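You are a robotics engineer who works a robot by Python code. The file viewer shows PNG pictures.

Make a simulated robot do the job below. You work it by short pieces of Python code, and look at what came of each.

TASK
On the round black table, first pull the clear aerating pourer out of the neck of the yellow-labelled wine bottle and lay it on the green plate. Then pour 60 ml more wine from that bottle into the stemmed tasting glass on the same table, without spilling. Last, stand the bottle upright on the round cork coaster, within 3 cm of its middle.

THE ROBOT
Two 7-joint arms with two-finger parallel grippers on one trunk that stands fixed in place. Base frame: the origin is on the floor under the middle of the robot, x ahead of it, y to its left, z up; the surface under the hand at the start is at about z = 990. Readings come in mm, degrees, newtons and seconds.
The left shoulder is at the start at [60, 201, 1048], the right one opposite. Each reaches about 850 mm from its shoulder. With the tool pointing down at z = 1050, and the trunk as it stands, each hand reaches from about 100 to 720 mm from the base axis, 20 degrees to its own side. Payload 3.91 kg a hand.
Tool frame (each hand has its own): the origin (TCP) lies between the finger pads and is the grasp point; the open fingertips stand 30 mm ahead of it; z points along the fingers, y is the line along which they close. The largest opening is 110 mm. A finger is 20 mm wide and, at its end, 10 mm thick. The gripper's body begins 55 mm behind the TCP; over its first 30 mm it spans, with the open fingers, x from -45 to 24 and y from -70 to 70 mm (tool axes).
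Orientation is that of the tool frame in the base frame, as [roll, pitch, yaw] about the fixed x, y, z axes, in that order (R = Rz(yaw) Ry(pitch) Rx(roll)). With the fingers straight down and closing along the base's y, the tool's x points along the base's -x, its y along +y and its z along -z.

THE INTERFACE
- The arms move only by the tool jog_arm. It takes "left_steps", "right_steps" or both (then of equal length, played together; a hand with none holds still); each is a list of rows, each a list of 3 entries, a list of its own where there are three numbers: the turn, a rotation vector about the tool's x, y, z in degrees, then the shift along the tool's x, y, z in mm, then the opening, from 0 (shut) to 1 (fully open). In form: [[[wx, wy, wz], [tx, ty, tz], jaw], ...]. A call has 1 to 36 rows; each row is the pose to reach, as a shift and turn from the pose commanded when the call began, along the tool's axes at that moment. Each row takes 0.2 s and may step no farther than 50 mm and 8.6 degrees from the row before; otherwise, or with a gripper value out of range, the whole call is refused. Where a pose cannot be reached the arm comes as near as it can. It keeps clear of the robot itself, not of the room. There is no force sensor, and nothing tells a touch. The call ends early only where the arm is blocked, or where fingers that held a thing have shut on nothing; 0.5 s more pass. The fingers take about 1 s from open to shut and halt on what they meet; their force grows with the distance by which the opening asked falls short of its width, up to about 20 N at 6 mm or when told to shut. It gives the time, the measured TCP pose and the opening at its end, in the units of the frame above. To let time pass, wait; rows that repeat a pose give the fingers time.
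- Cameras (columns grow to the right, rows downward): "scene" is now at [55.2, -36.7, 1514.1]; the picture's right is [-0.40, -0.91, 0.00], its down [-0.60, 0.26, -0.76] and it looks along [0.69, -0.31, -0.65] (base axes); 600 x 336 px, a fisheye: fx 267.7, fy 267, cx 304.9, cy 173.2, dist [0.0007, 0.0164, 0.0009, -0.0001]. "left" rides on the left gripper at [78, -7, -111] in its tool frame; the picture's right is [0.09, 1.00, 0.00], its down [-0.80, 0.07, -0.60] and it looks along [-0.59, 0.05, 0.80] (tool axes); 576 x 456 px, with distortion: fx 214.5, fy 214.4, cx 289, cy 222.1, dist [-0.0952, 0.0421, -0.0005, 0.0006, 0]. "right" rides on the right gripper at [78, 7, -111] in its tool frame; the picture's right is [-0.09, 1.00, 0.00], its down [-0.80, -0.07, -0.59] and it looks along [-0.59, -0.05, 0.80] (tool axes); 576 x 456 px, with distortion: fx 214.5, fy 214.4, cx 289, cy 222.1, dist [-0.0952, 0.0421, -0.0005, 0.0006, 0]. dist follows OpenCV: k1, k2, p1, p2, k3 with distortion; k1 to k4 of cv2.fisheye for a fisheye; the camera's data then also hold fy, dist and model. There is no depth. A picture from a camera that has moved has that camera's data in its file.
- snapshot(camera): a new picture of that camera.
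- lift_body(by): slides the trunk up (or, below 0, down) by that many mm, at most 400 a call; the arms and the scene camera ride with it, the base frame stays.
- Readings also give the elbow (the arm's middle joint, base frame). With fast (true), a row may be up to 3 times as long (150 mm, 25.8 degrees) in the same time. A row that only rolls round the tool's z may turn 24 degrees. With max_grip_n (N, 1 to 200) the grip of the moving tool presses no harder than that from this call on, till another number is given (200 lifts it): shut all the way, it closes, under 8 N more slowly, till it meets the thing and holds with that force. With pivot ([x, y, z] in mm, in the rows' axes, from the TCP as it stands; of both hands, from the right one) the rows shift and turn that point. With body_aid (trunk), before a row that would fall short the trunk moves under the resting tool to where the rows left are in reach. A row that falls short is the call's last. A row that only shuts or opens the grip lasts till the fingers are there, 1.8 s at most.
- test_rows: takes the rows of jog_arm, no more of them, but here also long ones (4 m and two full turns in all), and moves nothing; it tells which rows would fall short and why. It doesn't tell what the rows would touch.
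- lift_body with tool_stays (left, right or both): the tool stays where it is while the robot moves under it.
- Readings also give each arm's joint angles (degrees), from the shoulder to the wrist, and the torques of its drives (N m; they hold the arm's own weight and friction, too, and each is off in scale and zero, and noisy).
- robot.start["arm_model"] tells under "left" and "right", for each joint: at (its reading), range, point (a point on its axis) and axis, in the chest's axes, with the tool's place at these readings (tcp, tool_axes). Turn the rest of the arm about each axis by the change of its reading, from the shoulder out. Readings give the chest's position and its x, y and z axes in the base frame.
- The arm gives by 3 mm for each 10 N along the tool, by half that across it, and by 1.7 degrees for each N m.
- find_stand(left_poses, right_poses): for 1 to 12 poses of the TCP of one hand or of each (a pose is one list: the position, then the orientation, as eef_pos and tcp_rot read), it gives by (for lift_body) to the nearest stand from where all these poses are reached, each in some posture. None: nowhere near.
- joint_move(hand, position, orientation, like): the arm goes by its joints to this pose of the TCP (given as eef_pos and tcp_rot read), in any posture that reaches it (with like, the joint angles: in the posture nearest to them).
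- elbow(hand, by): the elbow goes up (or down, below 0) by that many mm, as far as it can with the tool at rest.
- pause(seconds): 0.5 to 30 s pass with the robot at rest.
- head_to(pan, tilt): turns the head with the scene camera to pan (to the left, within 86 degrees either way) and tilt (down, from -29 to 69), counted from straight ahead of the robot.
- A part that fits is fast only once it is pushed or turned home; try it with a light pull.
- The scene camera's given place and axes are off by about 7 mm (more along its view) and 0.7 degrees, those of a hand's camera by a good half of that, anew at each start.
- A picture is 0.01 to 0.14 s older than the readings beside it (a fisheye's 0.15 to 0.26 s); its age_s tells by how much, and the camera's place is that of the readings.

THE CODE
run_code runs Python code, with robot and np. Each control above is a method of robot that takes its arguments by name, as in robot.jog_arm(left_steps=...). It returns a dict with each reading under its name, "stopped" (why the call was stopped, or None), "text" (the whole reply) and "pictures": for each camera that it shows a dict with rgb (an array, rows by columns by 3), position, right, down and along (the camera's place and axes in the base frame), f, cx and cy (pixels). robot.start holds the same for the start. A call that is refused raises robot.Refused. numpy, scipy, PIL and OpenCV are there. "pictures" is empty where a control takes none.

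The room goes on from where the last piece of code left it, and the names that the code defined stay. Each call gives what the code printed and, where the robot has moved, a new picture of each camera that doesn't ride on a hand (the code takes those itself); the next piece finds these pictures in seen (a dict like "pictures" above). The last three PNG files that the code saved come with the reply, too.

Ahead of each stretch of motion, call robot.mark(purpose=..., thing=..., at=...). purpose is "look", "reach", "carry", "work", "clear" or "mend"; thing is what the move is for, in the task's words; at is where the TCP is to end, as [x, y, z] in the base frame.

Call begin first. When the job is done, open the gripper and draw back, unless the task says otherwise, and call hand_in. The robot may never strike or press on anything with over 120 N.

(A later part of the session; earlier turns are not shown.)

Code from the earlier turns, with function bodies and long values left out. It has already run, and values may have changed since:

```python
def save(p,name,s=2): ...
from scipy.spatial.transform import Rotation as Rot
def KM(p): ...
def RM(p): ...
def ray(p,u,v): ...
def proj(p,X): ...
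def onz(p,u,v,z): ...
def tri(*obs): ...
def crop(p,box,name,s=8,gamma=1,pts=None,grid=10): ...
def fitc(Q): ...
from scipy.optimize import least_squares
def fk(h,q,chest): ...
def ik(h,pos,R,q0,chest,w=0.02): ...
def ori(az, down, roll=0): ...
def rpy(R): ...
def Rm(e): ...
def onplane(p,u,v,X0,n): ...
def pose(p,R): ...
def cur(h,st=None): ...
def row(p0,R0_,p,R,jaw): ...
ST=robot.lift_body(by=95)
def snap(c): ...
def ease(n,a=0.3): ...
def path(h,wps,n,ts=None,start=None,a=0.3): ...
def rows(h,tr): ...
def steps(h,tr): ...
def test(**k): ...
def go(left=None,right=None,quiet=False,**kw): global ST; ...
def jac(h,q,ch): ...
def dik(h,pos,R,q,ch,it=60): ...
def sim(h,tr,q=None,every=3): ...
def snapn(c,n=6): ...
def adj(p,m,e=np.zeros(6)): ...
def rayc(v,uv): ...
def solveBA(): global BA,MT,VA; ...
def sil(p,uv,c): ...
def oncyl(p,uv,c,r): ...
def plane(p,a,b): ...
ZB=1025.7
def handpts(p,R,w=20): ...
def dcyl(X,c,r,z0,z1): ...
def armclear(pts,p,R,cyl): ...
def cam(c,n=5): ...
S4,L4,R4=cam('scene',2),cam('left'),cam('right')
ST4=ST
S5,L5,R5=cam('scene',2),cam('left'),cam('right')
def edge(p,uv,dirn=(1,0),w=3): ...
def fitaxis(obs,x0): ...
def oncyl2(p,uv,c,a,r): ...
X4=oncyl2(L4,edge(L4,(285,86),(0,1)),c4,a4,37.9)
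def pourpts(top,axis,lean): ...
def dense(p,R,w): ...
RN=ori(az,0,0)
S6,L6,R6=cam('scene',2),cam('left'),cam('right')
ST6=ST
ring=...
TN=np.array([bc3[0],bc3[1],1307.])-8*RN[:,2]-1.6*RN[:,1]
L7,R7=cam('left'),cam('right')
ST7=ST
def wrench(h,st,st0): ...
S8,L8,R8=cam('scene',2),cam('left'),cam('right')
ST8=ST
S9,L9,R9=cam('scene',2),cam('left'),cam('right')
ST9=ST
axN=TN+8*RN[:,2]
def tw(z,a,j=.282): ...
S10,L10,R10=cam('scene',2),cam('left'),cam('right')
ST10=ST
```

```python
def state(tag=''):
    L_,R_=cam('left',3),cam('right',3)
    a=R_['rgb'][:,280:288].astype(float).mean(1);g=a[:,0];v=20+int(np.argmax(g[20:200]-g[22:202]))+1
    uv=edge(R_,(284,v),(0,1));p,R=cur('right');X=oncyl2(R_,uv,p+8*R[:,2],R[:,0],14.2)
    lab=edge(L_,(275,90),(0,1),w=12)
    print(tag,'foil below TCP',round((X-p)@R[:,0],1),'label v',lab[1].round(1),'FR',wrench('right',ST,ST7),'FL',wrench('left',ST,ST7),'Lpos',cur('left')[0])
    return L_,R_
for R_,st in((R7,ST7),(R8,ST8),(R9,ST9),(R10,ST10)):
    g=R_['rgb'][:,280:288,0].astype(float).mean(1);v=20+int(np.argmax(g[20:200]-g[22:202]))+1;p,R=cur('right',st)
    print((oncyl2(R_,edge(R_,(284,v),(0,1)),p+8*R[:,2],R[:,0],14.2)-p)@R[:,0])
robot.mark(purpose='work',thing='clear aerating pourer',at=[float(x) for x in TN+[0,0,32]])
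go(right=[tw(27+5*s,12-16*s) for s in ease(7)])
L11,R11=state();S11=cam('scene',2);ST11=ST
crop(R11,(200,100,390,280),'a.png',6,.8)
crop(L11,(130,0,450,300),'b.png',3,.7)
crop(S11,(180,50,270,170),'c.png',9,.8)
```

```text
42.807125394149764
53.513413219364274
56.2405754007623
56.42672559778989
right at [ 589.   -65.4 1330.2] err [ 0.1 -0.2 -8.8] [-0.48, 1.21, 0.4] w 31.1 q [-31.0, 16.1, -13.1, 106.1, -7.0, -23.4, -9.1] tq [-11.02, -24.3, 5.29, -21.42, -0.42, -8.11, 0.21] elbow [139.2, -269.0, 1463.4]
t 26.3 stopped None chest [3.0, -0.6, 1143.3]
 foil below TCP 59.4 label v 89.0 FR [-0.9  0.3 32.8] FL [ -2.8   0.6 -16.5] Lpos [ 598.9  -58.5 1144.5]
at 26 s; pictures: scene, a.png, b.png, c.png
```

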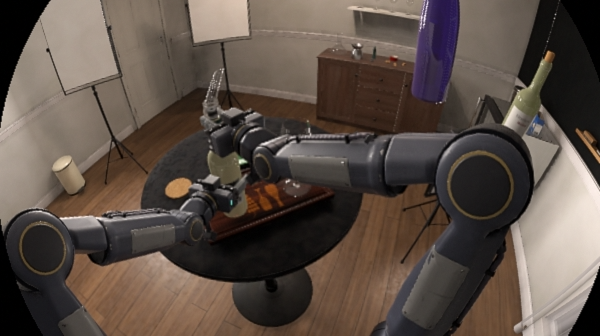

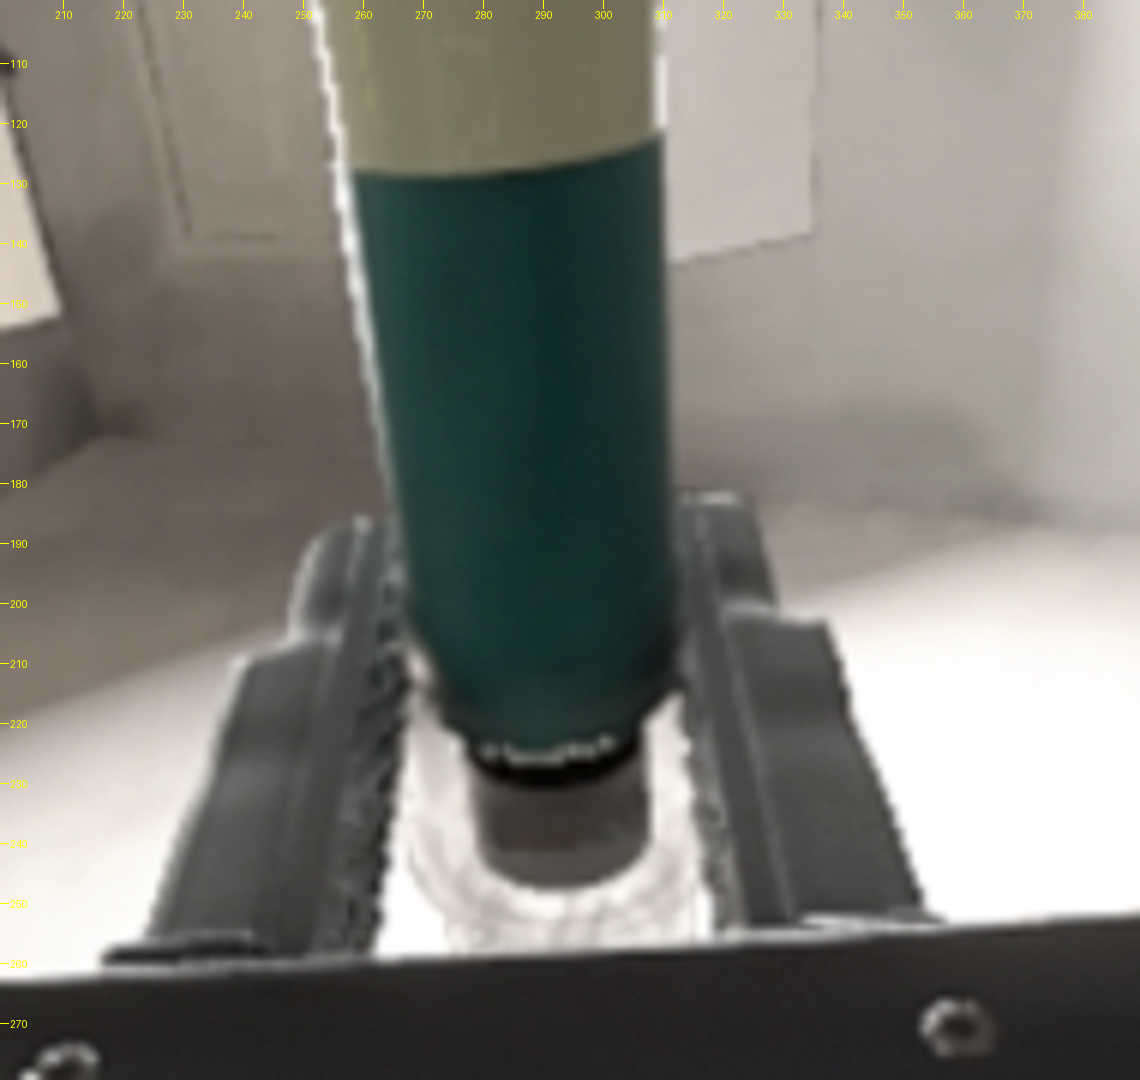

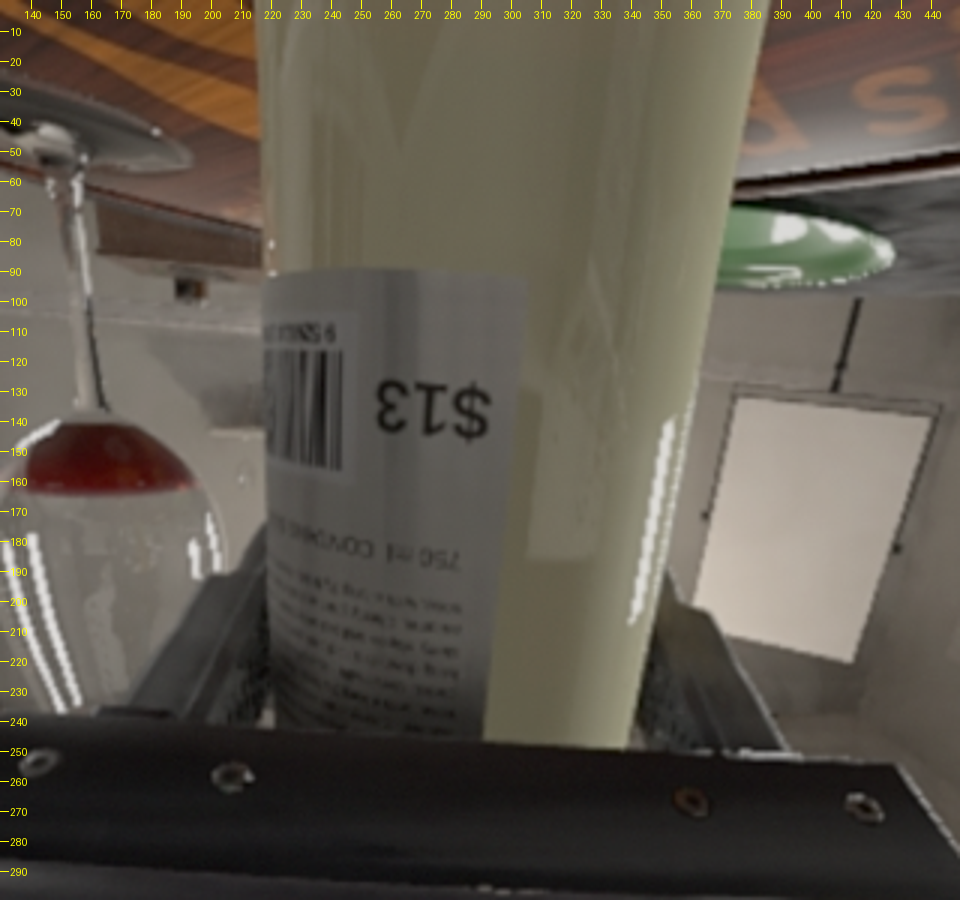

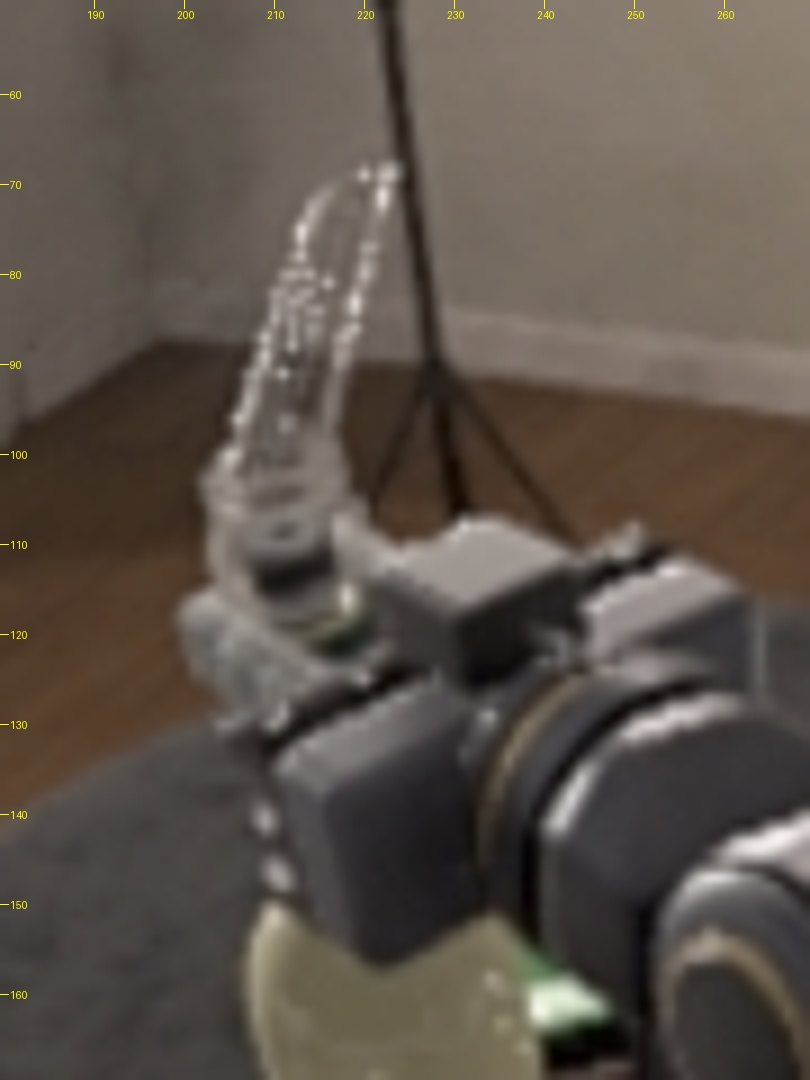

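```python
robot.mark(purpose='work',thing='clear aerating pourer',at=[float(x) for x in TN+[0,0,37]])
go(right=[tw(32+5*s,-4+22*s) for s in ease(8)])
L12,R12=state();S12=cam('scene',2);ST12=ST
crop(R12,(200,100,390,280),'a.png',6,.8)
crop(S12,(180,50,270,170),'c.png',9,.8)
```

```text
right at [ 590.9  -67.  1335.3] err [ 0.4  0.8 -8.7] [-0.32, 0.73, -0.3] w 31.1 q [-2.8, 17.7, 8.1, 98.1, -76.5, -30.0, 48.6] tq [-10.45, -25.9, 7.62, -19.65, 2.44, -5.55, 0.25] elbow [160.5, -310.2, 1447.4]
t 28.2 stopped None chest [3.2, -0.8, 1143.3]
 foil below TCP 58.6 label v 102.0 FR [-3.  -1.2 30.4] FL [ -2.4  -1.3 -15.4] Lpos [ 598.3  -59.5 1144.5]
at 28 s; pictures: scene, a.png, c.png
```

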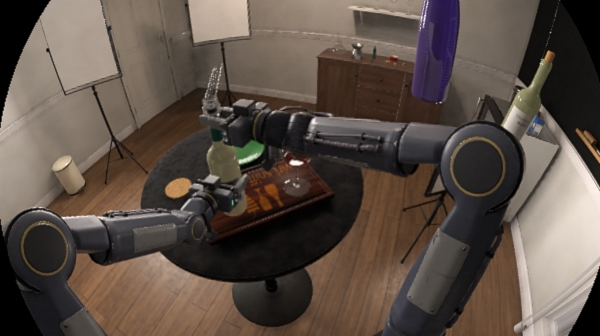

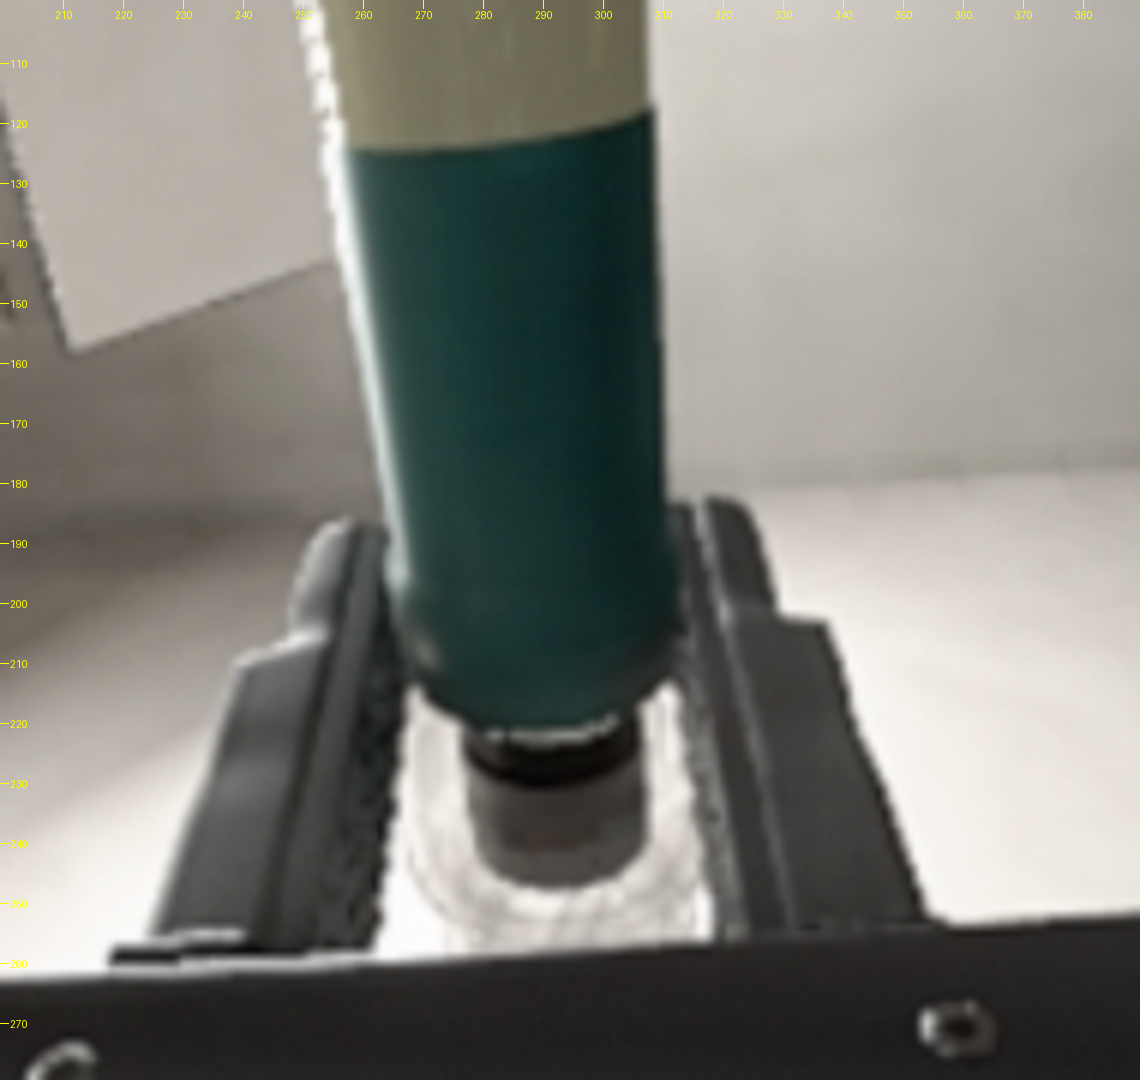

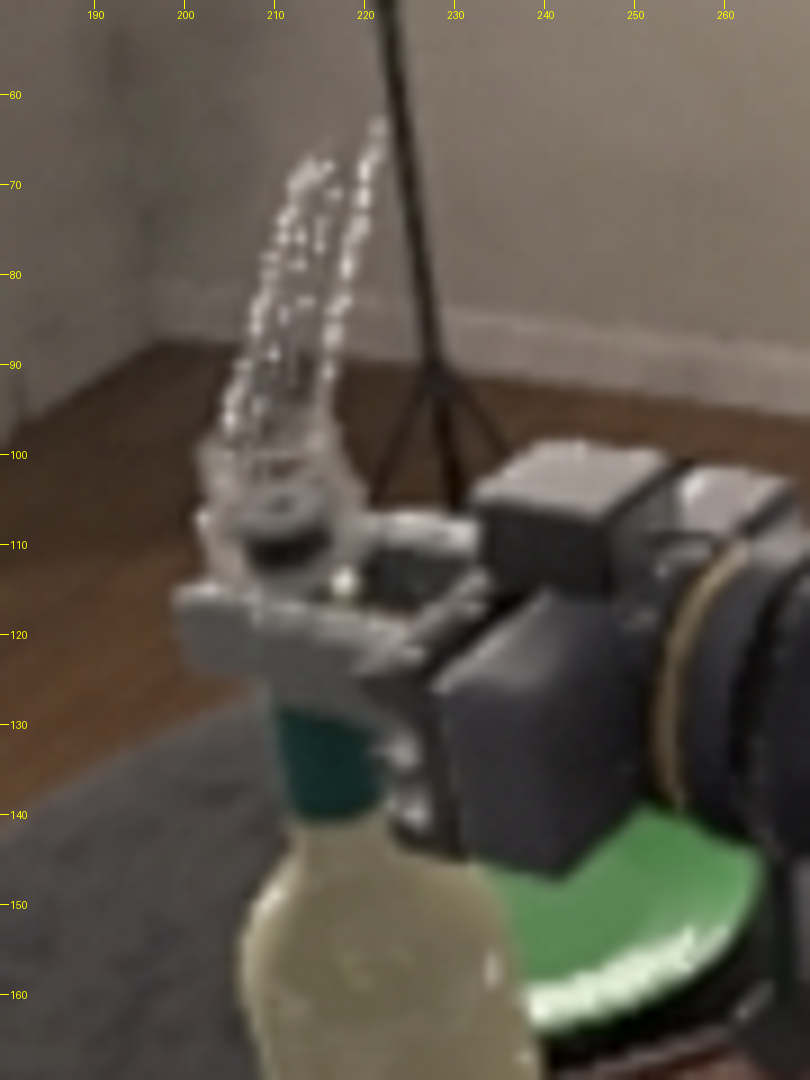

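```python
crop(L12,(130,0,450,300),'b.png',3,.7)
def inhand(L_,st):
    p,R=cur('left',st)
    uvs=[(215,10),(216,55),(217,110),(218,160),(385,8),(376,50),(366,100),(356,160)]
    D=[R.T@ray(L_,*edge(L_,uv,w=4)) for uv in uvs];o=R.T@(L_['position']-p)
    def f(x):
        c=np.array([0,x[0],x[1]]);a=np.array([-1,x[2],x[3]])
        return [abs((np.cross(d,a)/np.linalg.norm(np.cross(d,a)))@(c-o))-37.9 for d in D]
    s=least_squares(f,[0,0,0,-.25],loss='soft_l1',f_scale=.2);x=s.x;c=np.array([0,x[0],x[1]]);a=np.array([-1,x[2],x[3]]);a/=np.linalg.norm(a)
    g=L_['rgb'][:,270:280].astype(float).mean(1);g=g[:,2]/g[:,1];v=50+int(np.argmax(g[52:152]-g[50:150]))+1
    X=R.T@(oncyl2(L_,edge(L_,(275,v),(0,1)),p+R@c,R@a,37.9)-p)
    return c,a,round(float(-(X-c)@a+(X4[2]-ZB)),1),v,np.degrees([np.arcsin(a[1]),np.arcsin(a[2])])
for L_,st in((L4,ST4),(L6,ST6),(L9,ST9),(L10,ST10),(L11,ST11),(L12,ST12)):
    c,a,hh,v,an=inhand(L_,st);print(c,an,'grip height',hh,v)
```

```text
[ 0.  -4.3  4.8] [-1.3 -8.3] grip height 101.8 127
[ 0.  -0.8 -4.2] [  0.1 -16.4] grip height 97.9 127
[ 0.  -0.4 -3. ] [  0.2 -16.3] grip height 96.3 127
[ 0.  -2.6 -3.4] [ -0.3 -15.4] grip height 97.6 129
[ 0.  -2.5 -1.6] [ -0.2 -15.3] grip height 110.4 89
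[ 0.  -0.5  0.2] [ -0.3 -15.8] grip height 105.0 104
at 28 s; pictures: b.png
```

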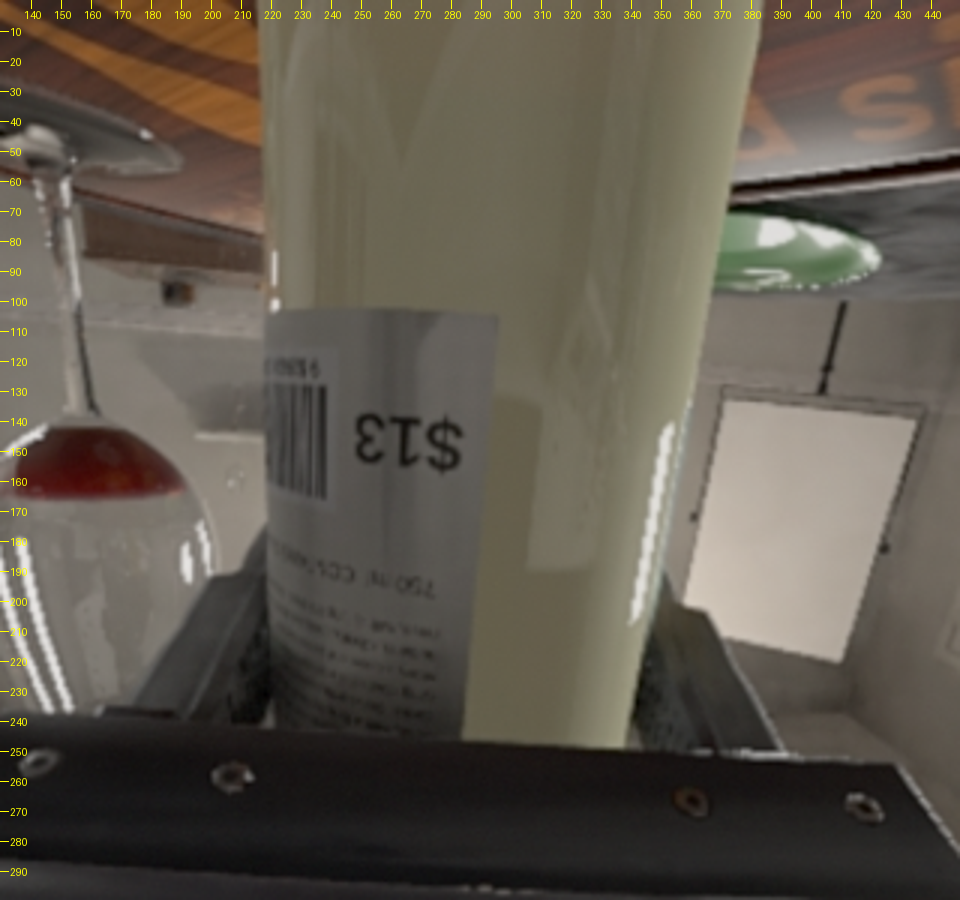

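```python
def camtool(h,prs):
    o=np.mean([cur(h,st)[1].T@(p['position']-cur(h,st)[0]) for p,st in prs],0)
    M=Rot.from_matrix([RM(p)@cur(h,st)[1] for p,st in prs]).mean().as_matrix();return o,M
CT={'left':camtool('left',[(L4,ST4),(L6,ST6),(L7,ST7),(L8,ST8),(L9,ST9),(L10,ST10),(L11,ST11),(L12,ST12)]),'right':camtool('right',[(R4,ST4),(R6,ST6),(R7,ST7),(R8,ST8),(R9,ST9),(R10,ST10),(R11,ST11),(R12,ST12)])}
def intool(h,p):
    q=dict(p);q['position']=CT[h][0];q['right'],q['down'],q['along']=CT[h][1];return q
def labelv(L_):
    g=L_['rgb'][:,258:266].astype(float).mean(1);g=g[:,2]-.85*g[:,1];d=g[52:122]-g[50:120];v=51+int(np.argmax(d>.6*d.max()))
    return edge(L_,(262,v),(0,1),w=2.5)
def foil(R_):
    g=R_['rgb'][:,280:288,0].astype(float).mean(1);v=20+int(np.argmax(g[20:200]-g[22:202]))+1
    return oncyl2(intool('right',R_),edge(R_,(284,v),(0,1)),np.array([0,0,8.]),np.array([1,0,0.]),14.2)[0]
def griph(L_,ang=14.2,c=np.array([0,0,0.])):
    a=np.array([-np.cos(np.radians(ang)),0,-np.sin(np.radians(ang))]);return -oncyl2(intool('left',L_),labelv(L_),c.copy(),a,37.9)@a
g0=griph(L6)
def state():
    L_,R_=cam('left',3),cam('right',3)
    print('out',round(foil(R_)-foil(R8),1),'slid',round(g0-griph(L_),1),'FR',wrench('right',ST,ST7),'FL',wrench('left',ST,ST7),'Lpos',cur('left')[0]);return L_,R_
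print([round(foil(R_)-foil(R8),1) for R_ in (R9,R10,R11,R12)],[round(g0-griph(L_),1) for L_ in (L9,L10,L11,L12)])
print('purple',tri((VA['S0'],438,52),(S6,428,97),(VA['L2'],66,254)))
robot.mark(purpose='work',thing='clear aerating pourer',at=[float(x) for x in TN+[0,0,39.5]])
go(right=[tw(37+2.5*s,18-30*s) for s in ease(8)])
L13,R13=state();S13=cam('scene',2);ST13=ST
crop(R13,(200,100,390,280),'a.png',6,.8)
```

```text
[np.float64(1.3), np.float64(2.8), np.float64(5.0), np.float64(7.1)] [np.float64(-0.1), np.float64(0.7), np.float64(1.1), np.float64(5.5)]
purple (array([ 394.4, -467.4, 1403.1]), [1.6, 3.6, 4.9])
right at [ 587.3  -62.3 1339.2] err [-1.3  1.8 -7.3] [-0.29, 0.85, 0.5] w 30.7 q [-42.5, 17.3, -21.2, 106.0, 18.5, -26.9, -29.1] tq [-9.99, -21.23, 3.12, -20.38, -1.35, -6.77, 0.13] elbow [135.4, -246.5, 1469.7]
t 30.2 stopped None chest [3.1, -0.4, 1143.3]
out 10.0 slid 6.6 FR [ 1.1 -0.3 29.3] FL [ -3.1   0.8 -12.8] Lpos [ 598.7  -59.4 1142.7]
at 30 s; pictures: scene, a.png
```

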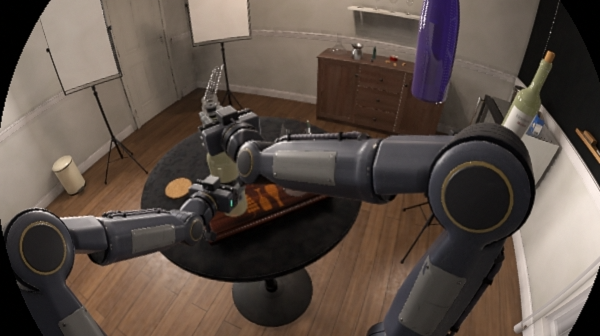

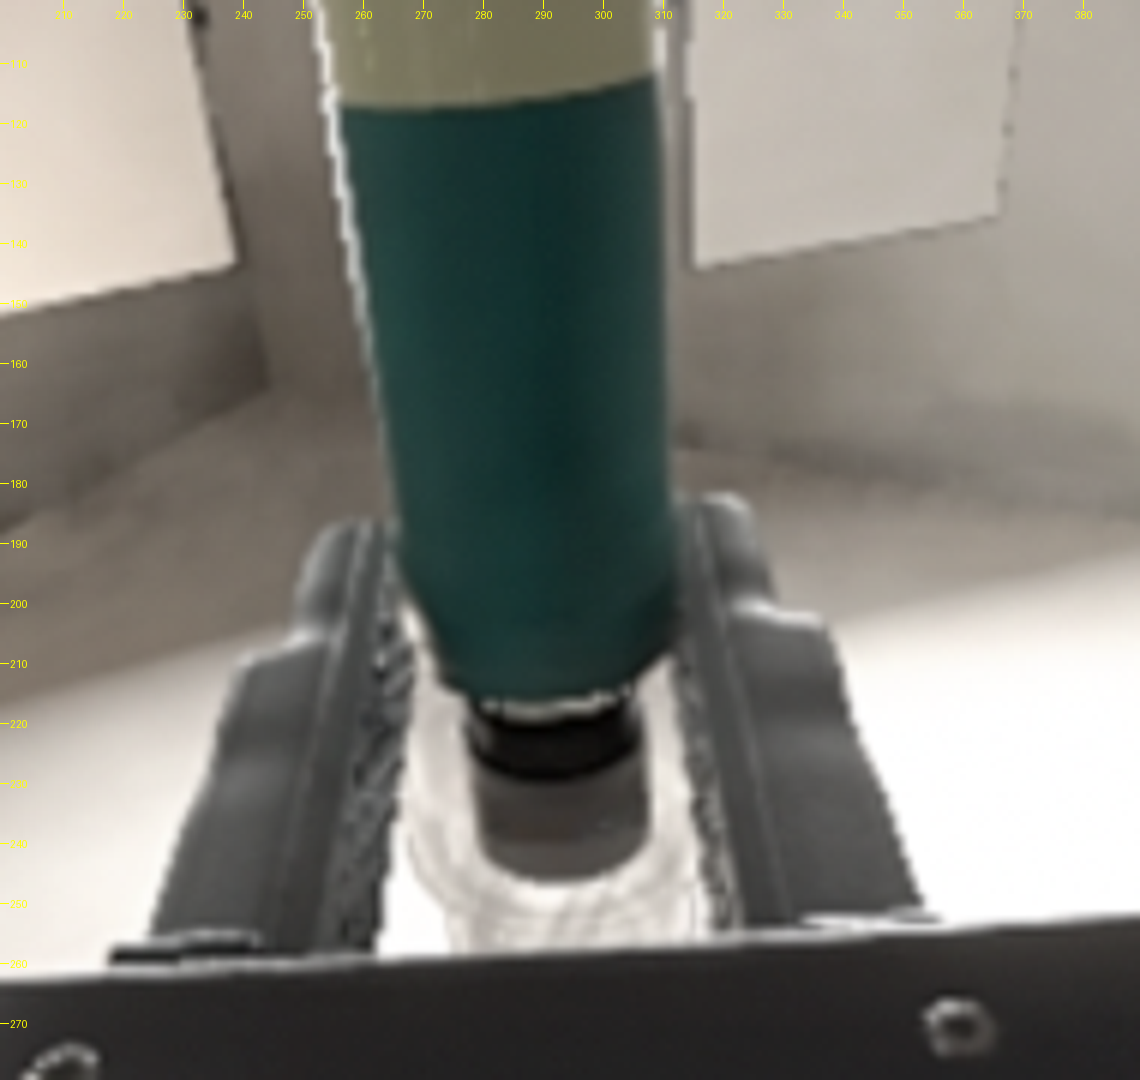

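```python
robot.mark(purpose='work',thing='clear aerating pourer',at=[float(x) for x in TN+[0,0,41.5]])
go(right=[tw(39.5+2*s,-12+38*s) for s in ease(9)])
L14,R14=state();S14=cam('scene',2);ST14=ST
crop(R14,(200,100,390,280),'a.png',6,.8)
crop(S14,(180,50,270,170),'c.png',9,.8)
```

```text
right at [ 590.8  -67.  1341.4] err [-0.6  1.5 -7.1] [-0.44, 0.54, -0.3] w 31.4 q [3.6, 20.0, 12.9, 92.9, -92.2, -37.4, 61.2] tq [-10.29, -25.6, 8.2, -17.74, 3.3, -3.89, 0.18] elbow [173.5, -317.4, 1437.9]
t 32.5 stopped None chest [3.2, -0.8, 1143.3]
out 12.7 slid 7.0 FR [-0.  -0.2 28.5] FL [ -3.1  -0.7 -13.4] Lpos [ 598.8  -59.1 1143.1]
at 32 s; pictures: scene, a.png, c.png
```

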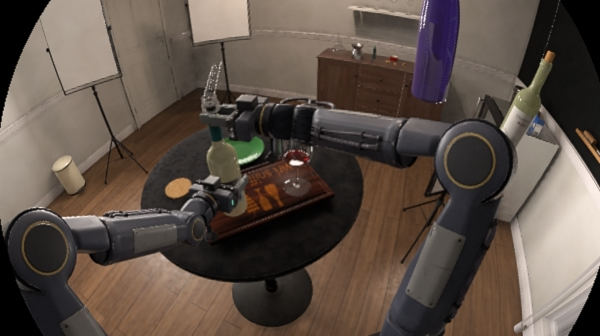

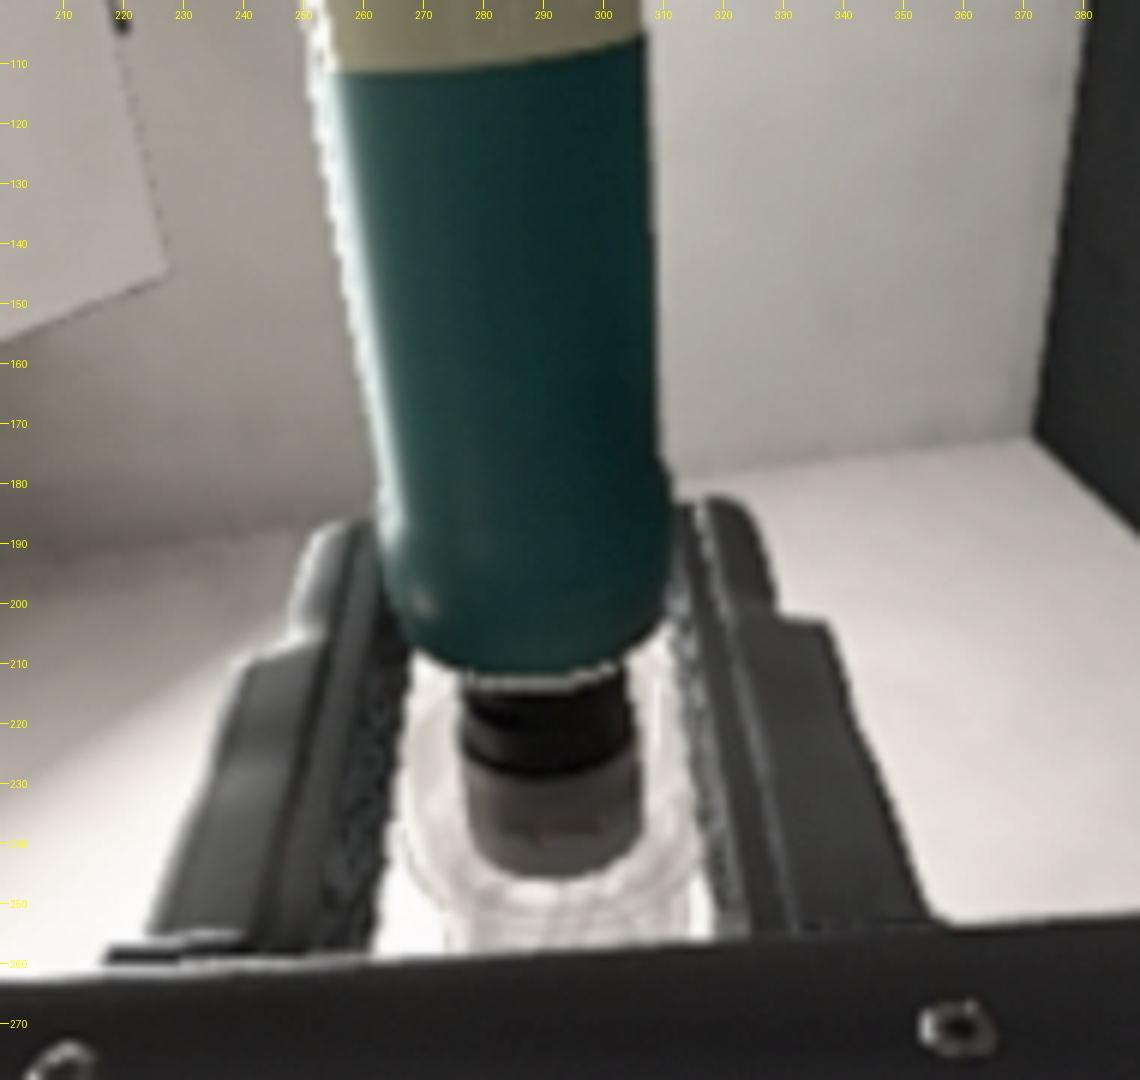

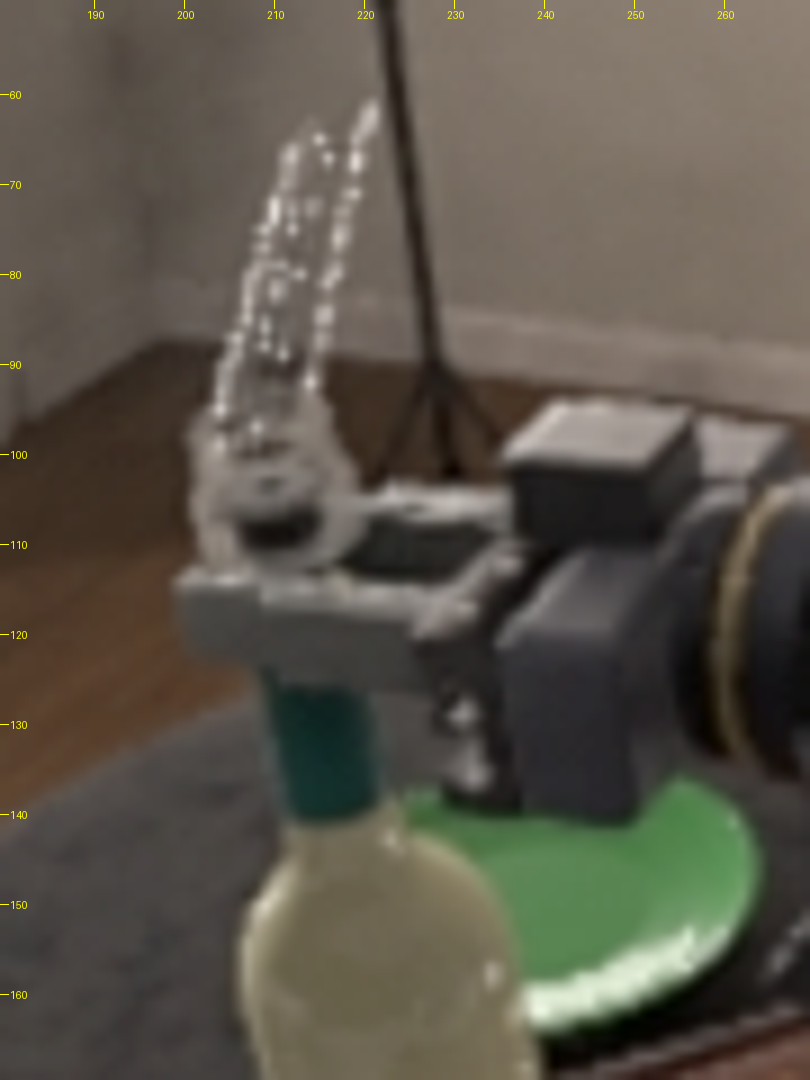

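```python
robot.mark(purpose='work',thing='clear aerating pourer',at=[float(x) for x in TN+[0,0,44.5]])
go(right=[tw(41.5+3*s,26-4*min(1,2*s)) for s in ease(6)])
L15,R15=state();S15=cam('scene',2);ST15=ST
crop(R15,(200,100,390,280),'a.png',6,.8)
```

```text
right at [ 591.1  -65.9 1344.2] err [ 0.2  2.3 -7.3] [-0.47, 0.64, 0.2] w 31.4 q [2.7, 18.8, 13.4, 94.7, -87.8, -33.1, 57.8] tq [-11.36, -26.95, 8.81, -18.7, 3.29, -4.17, 0.11] elbow [171.3, -318.6, 1443.0]
t 34.0 stopped None chest [3.2, -0.8, 1143.3]
out 13.7 slid 7.0 FR [ 2.3  0.7 30.7] FL [ -5.1   0.7 -14.8] Lpos [ 598.5  -59.1 1144.9]
at 34 s; pictures: scene, a.png
```

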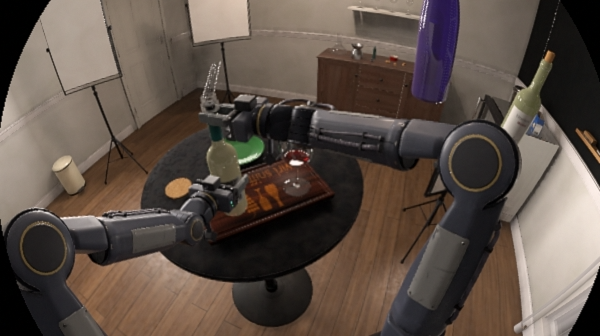

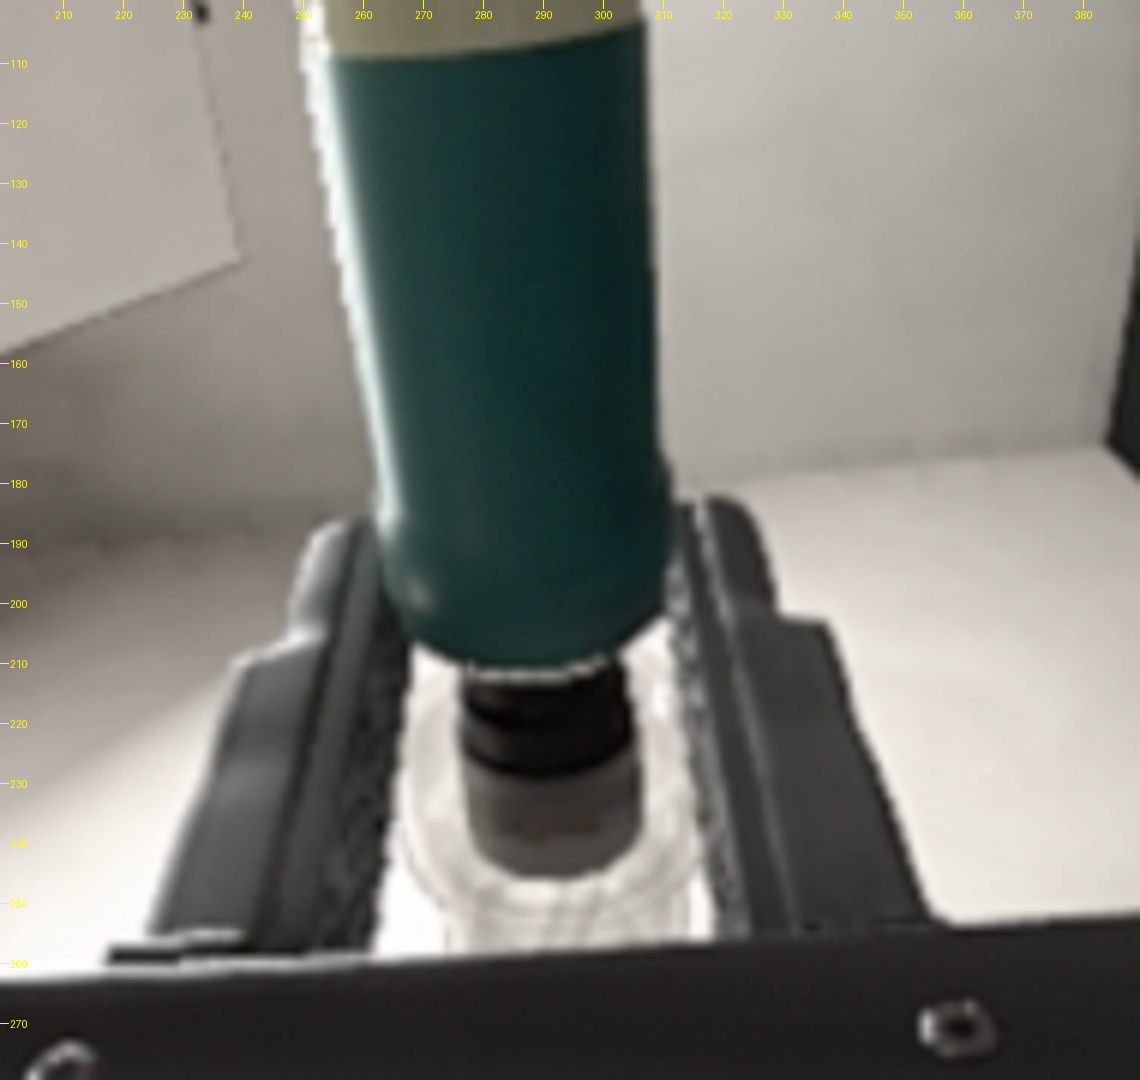

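```python
ST=robot.pause(seconds=2);print(ST['time_s'])
L16,R16=state()
```

```text
36.0
out 15.0 slid 7.0 FR [ 0.9  0.3 29.2] FL [ -3.9  -0.5 -13.3] Lpos [ 599.3  -59.4 1143.6]
at 36 s; pictures: scene
```

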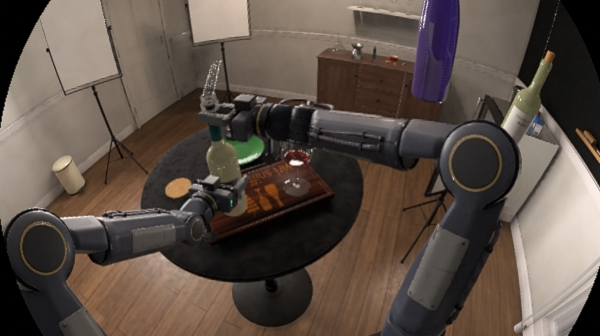

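```python
robot.mark(purpose='work',thing='clear aerating pourer',at=[float(x) for x in TN+[0,0,49.5]])
n=24;e=ease(n)
go(right=[tw(44.5+5*(i+1)/n,22-22*e[i]) for i in range(n)])
L17,R17=state();S17=cam('scene',2);ST17=ST
crop(R17,(200,80,390,280),'a.png',6,.8)
crop(S17,(180,40,270,170),'c.png',8,.8)
```

```text
right at [ 587.7  -63.8 1349.5] err [-1.4  1.9 -7. ] [-0.56, 0.94, 0.6] w 31.1 q [-20.6, 14.5, -2.3, 103.2, -19.9, -19.0, 0.0] tq [-9.94, -23.37, 5.41, -20.45, 0.09, -7.7, 0.1] elbow [140.1, -286.8, 1460.2]
t 41.1 stopped None chest [3.1, -0.6, 1143.3]
out 18.3 slid 7.4 FR [ 1.5  0.7 30.2] FL [ -3.8   0.3 -13.4] Lpos [ 599.2  -59.6 1143.3]
at 41 s; pictures: scene, a.png, c.png
```

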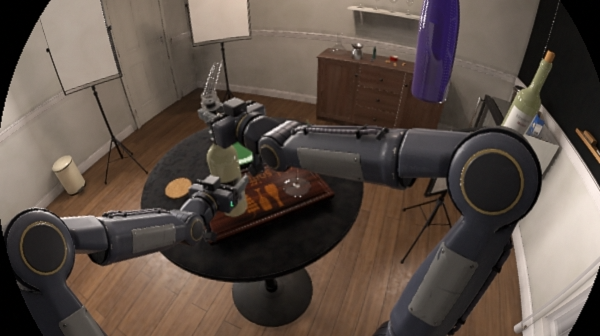

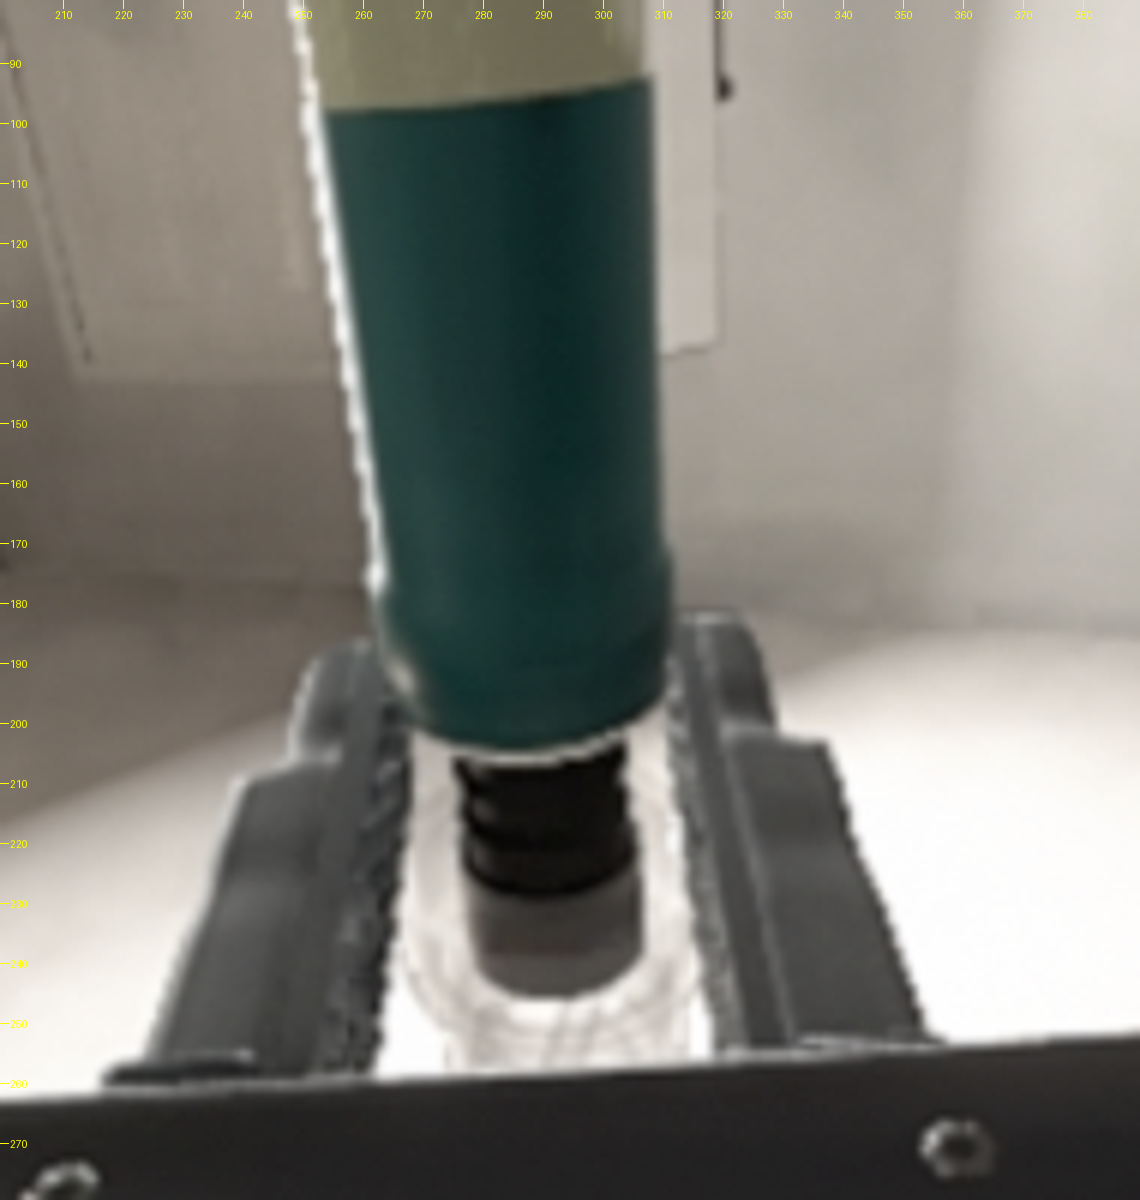

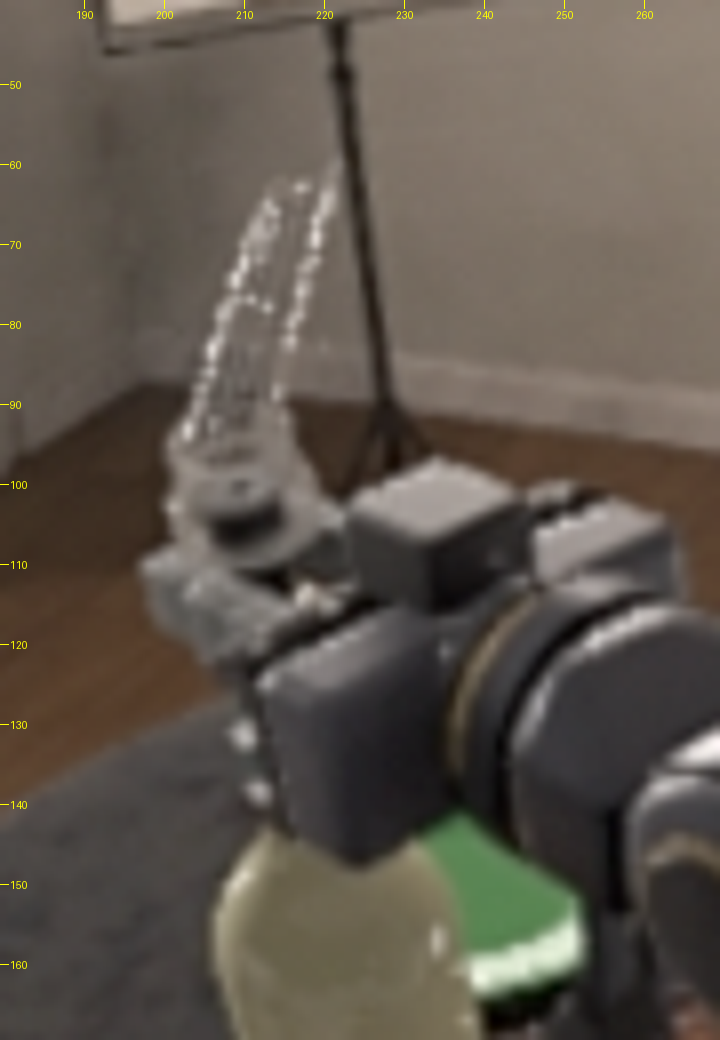

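```python
T17=intool('right',R17)
def fittool(R_,obs):
    T=intool('right',R_)
    def f(x):
        c=np.array([0,x[0],x[1]]);a=np.array([-1,x[2],x[3]])
        return [abs((np.cross(ray(T,*uv),a)/np.linalg.norm(np.cross(ray(T,*uv),a)))@(c-T['position']))-r for uv,r in obs]+[x[3]*10]
    s=least_squares(f,[0,8,0,0]);print(s.fun);return s.x
x=fittool(R17,[(edge(R17,uv,w=2),14.2) for uv in [(253,110),(256,135),(259.5,160),(308,105),(309,135),(309.7,160)]]);print(x[:2],np.degrees(x[2:]))
for zc in [8,11,14]:
    c=np.array([0,0,zc*1.]);a=np.array([1,0,0.])
    print(zc,'lip top',oncyl2(T17,(287,206.5),c,a,14.5),'bulb bottom',oncyl2(T17,(290,229.5),c,a,9.7),'rubber top',oncyl2(T17,(291,246),c,a,10),'foil',oncyl2(T17,(280,97),c,a,14.2))
print('bulb',onplane(S17,209.5,100.3,[597,0,0],[1,0,0]),'tip',onplane(S17,221.3,59.5,[597,0,0],[1,0,0]))
crop(R5,(150,85,245,165),'a.png',10,.7);crop(S5,(215,128,272,172),'b.png',16,1)
```

```text
[-0.6  0.9 -0.4 -0.  -0.1  0.1 -0. ]
[-0.4  9.2] [-0.9 -0.2]
8 lip top [14.9 -0.9 -6.5] bulb bottom [-6.1 -0.9 -1.7] rubber top [-20.7  -1.4  -1.9] foil [71.7  1.3 -6.1]
11 lip top [13.  -1.1 -3.5] bulb bottom [-8.5 -1.   1.4] rubber top [-23.5  -1.6   1.1] foil [71.4  1.2 -3.2]
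14 lip top [11.1 -1.2 -0.4] bulb bottom [-10.9  -1.2   4.4] rubber top [-26.4  -1.8   4.2] foil [71.1  1.  -0.2]
bulb [ 597.   -61.  1375.5] tip [ 597.   -98.8 1459.1]
at 41 s; pictures: a.png, b.png
```

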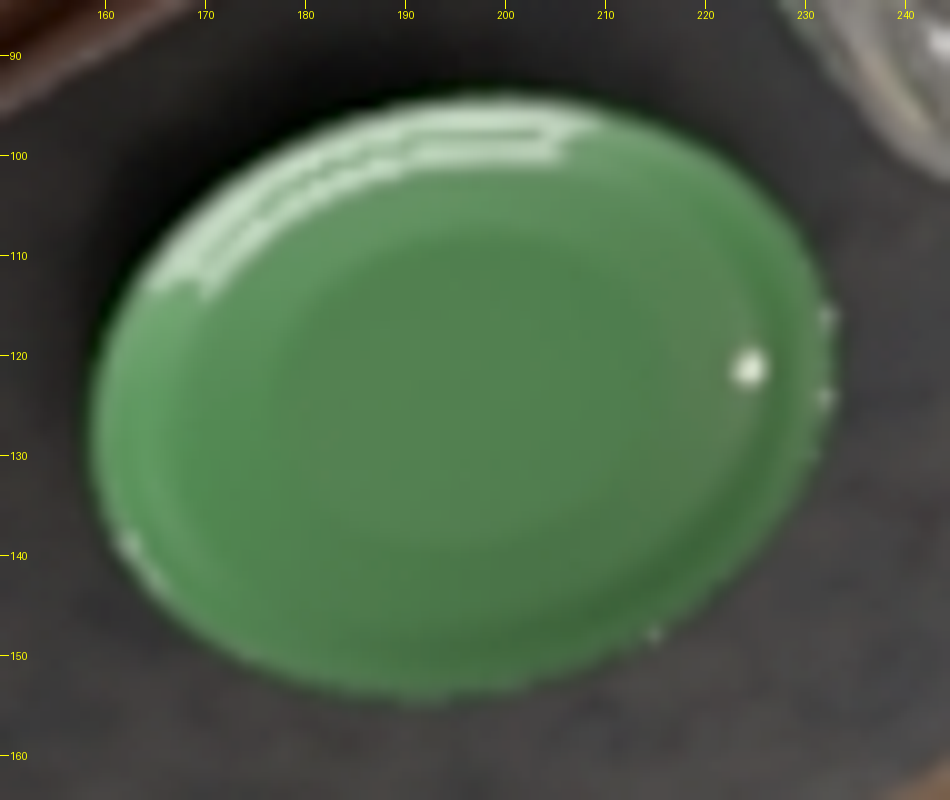

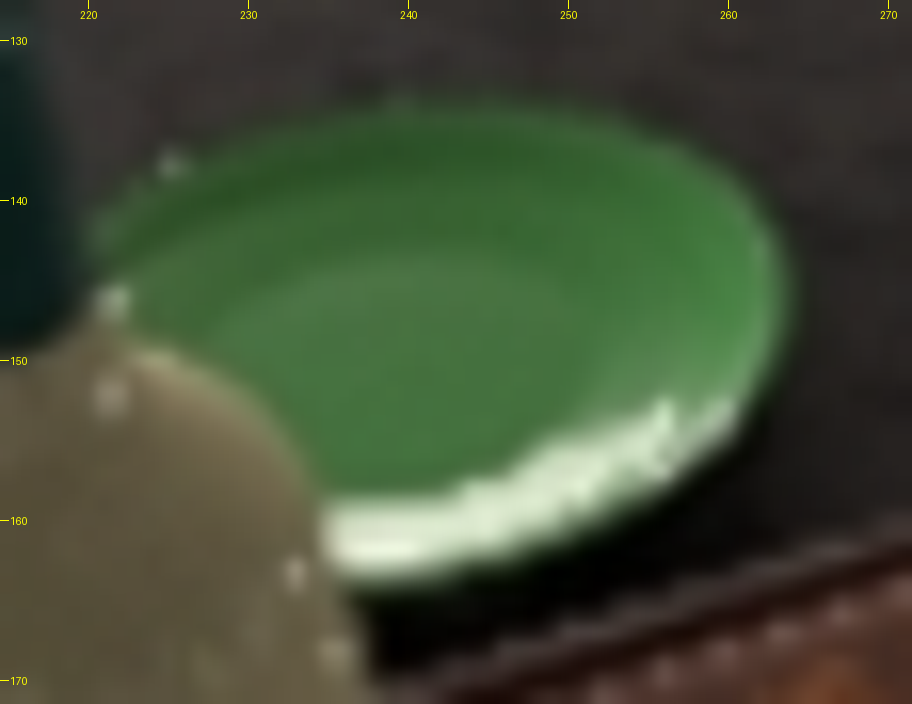

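```python
robot.mark(purpose='work',thing='clear aerating pourer',at=[float(x) for x in TN+[0,0,52.5]])
n=14
go(right=[tw(49.5+3*(i+1)/n,0,0) for i in range(n)])
L18,R18=state();S18=cam('scene',2);ST18=ST
crop(R18,(200,60,390,280),'a.png',5,.8)
crop(S18,(180,40,270,170),'c.png',8,.8)
```

```text
right at [ 589.1  -64.6 1351.4] err [-0.   1.1 -8.1] [-0.44, 1.43, 0.2] w 19.6 q [-21.4, 14.2, -2.9, 103.0, -18.3, -18.0, -0.9] tq [-10.51, -25.03, 5.72, -21.23, 0.07, -7.96, 0.13] elbow [136.3, -284.6, 1461.5]
t 44.8 stopped None chest [3.1, -0.6, 1143.3]
out 20.1 slid 7.8 FR [-0.7 -0.2 31.8] FL [ -5.4   0.6 -13.7] Lpos [ 599.4  -59.5 1143.7]
at 45 s; pictures: scene, a.png, c.png
```

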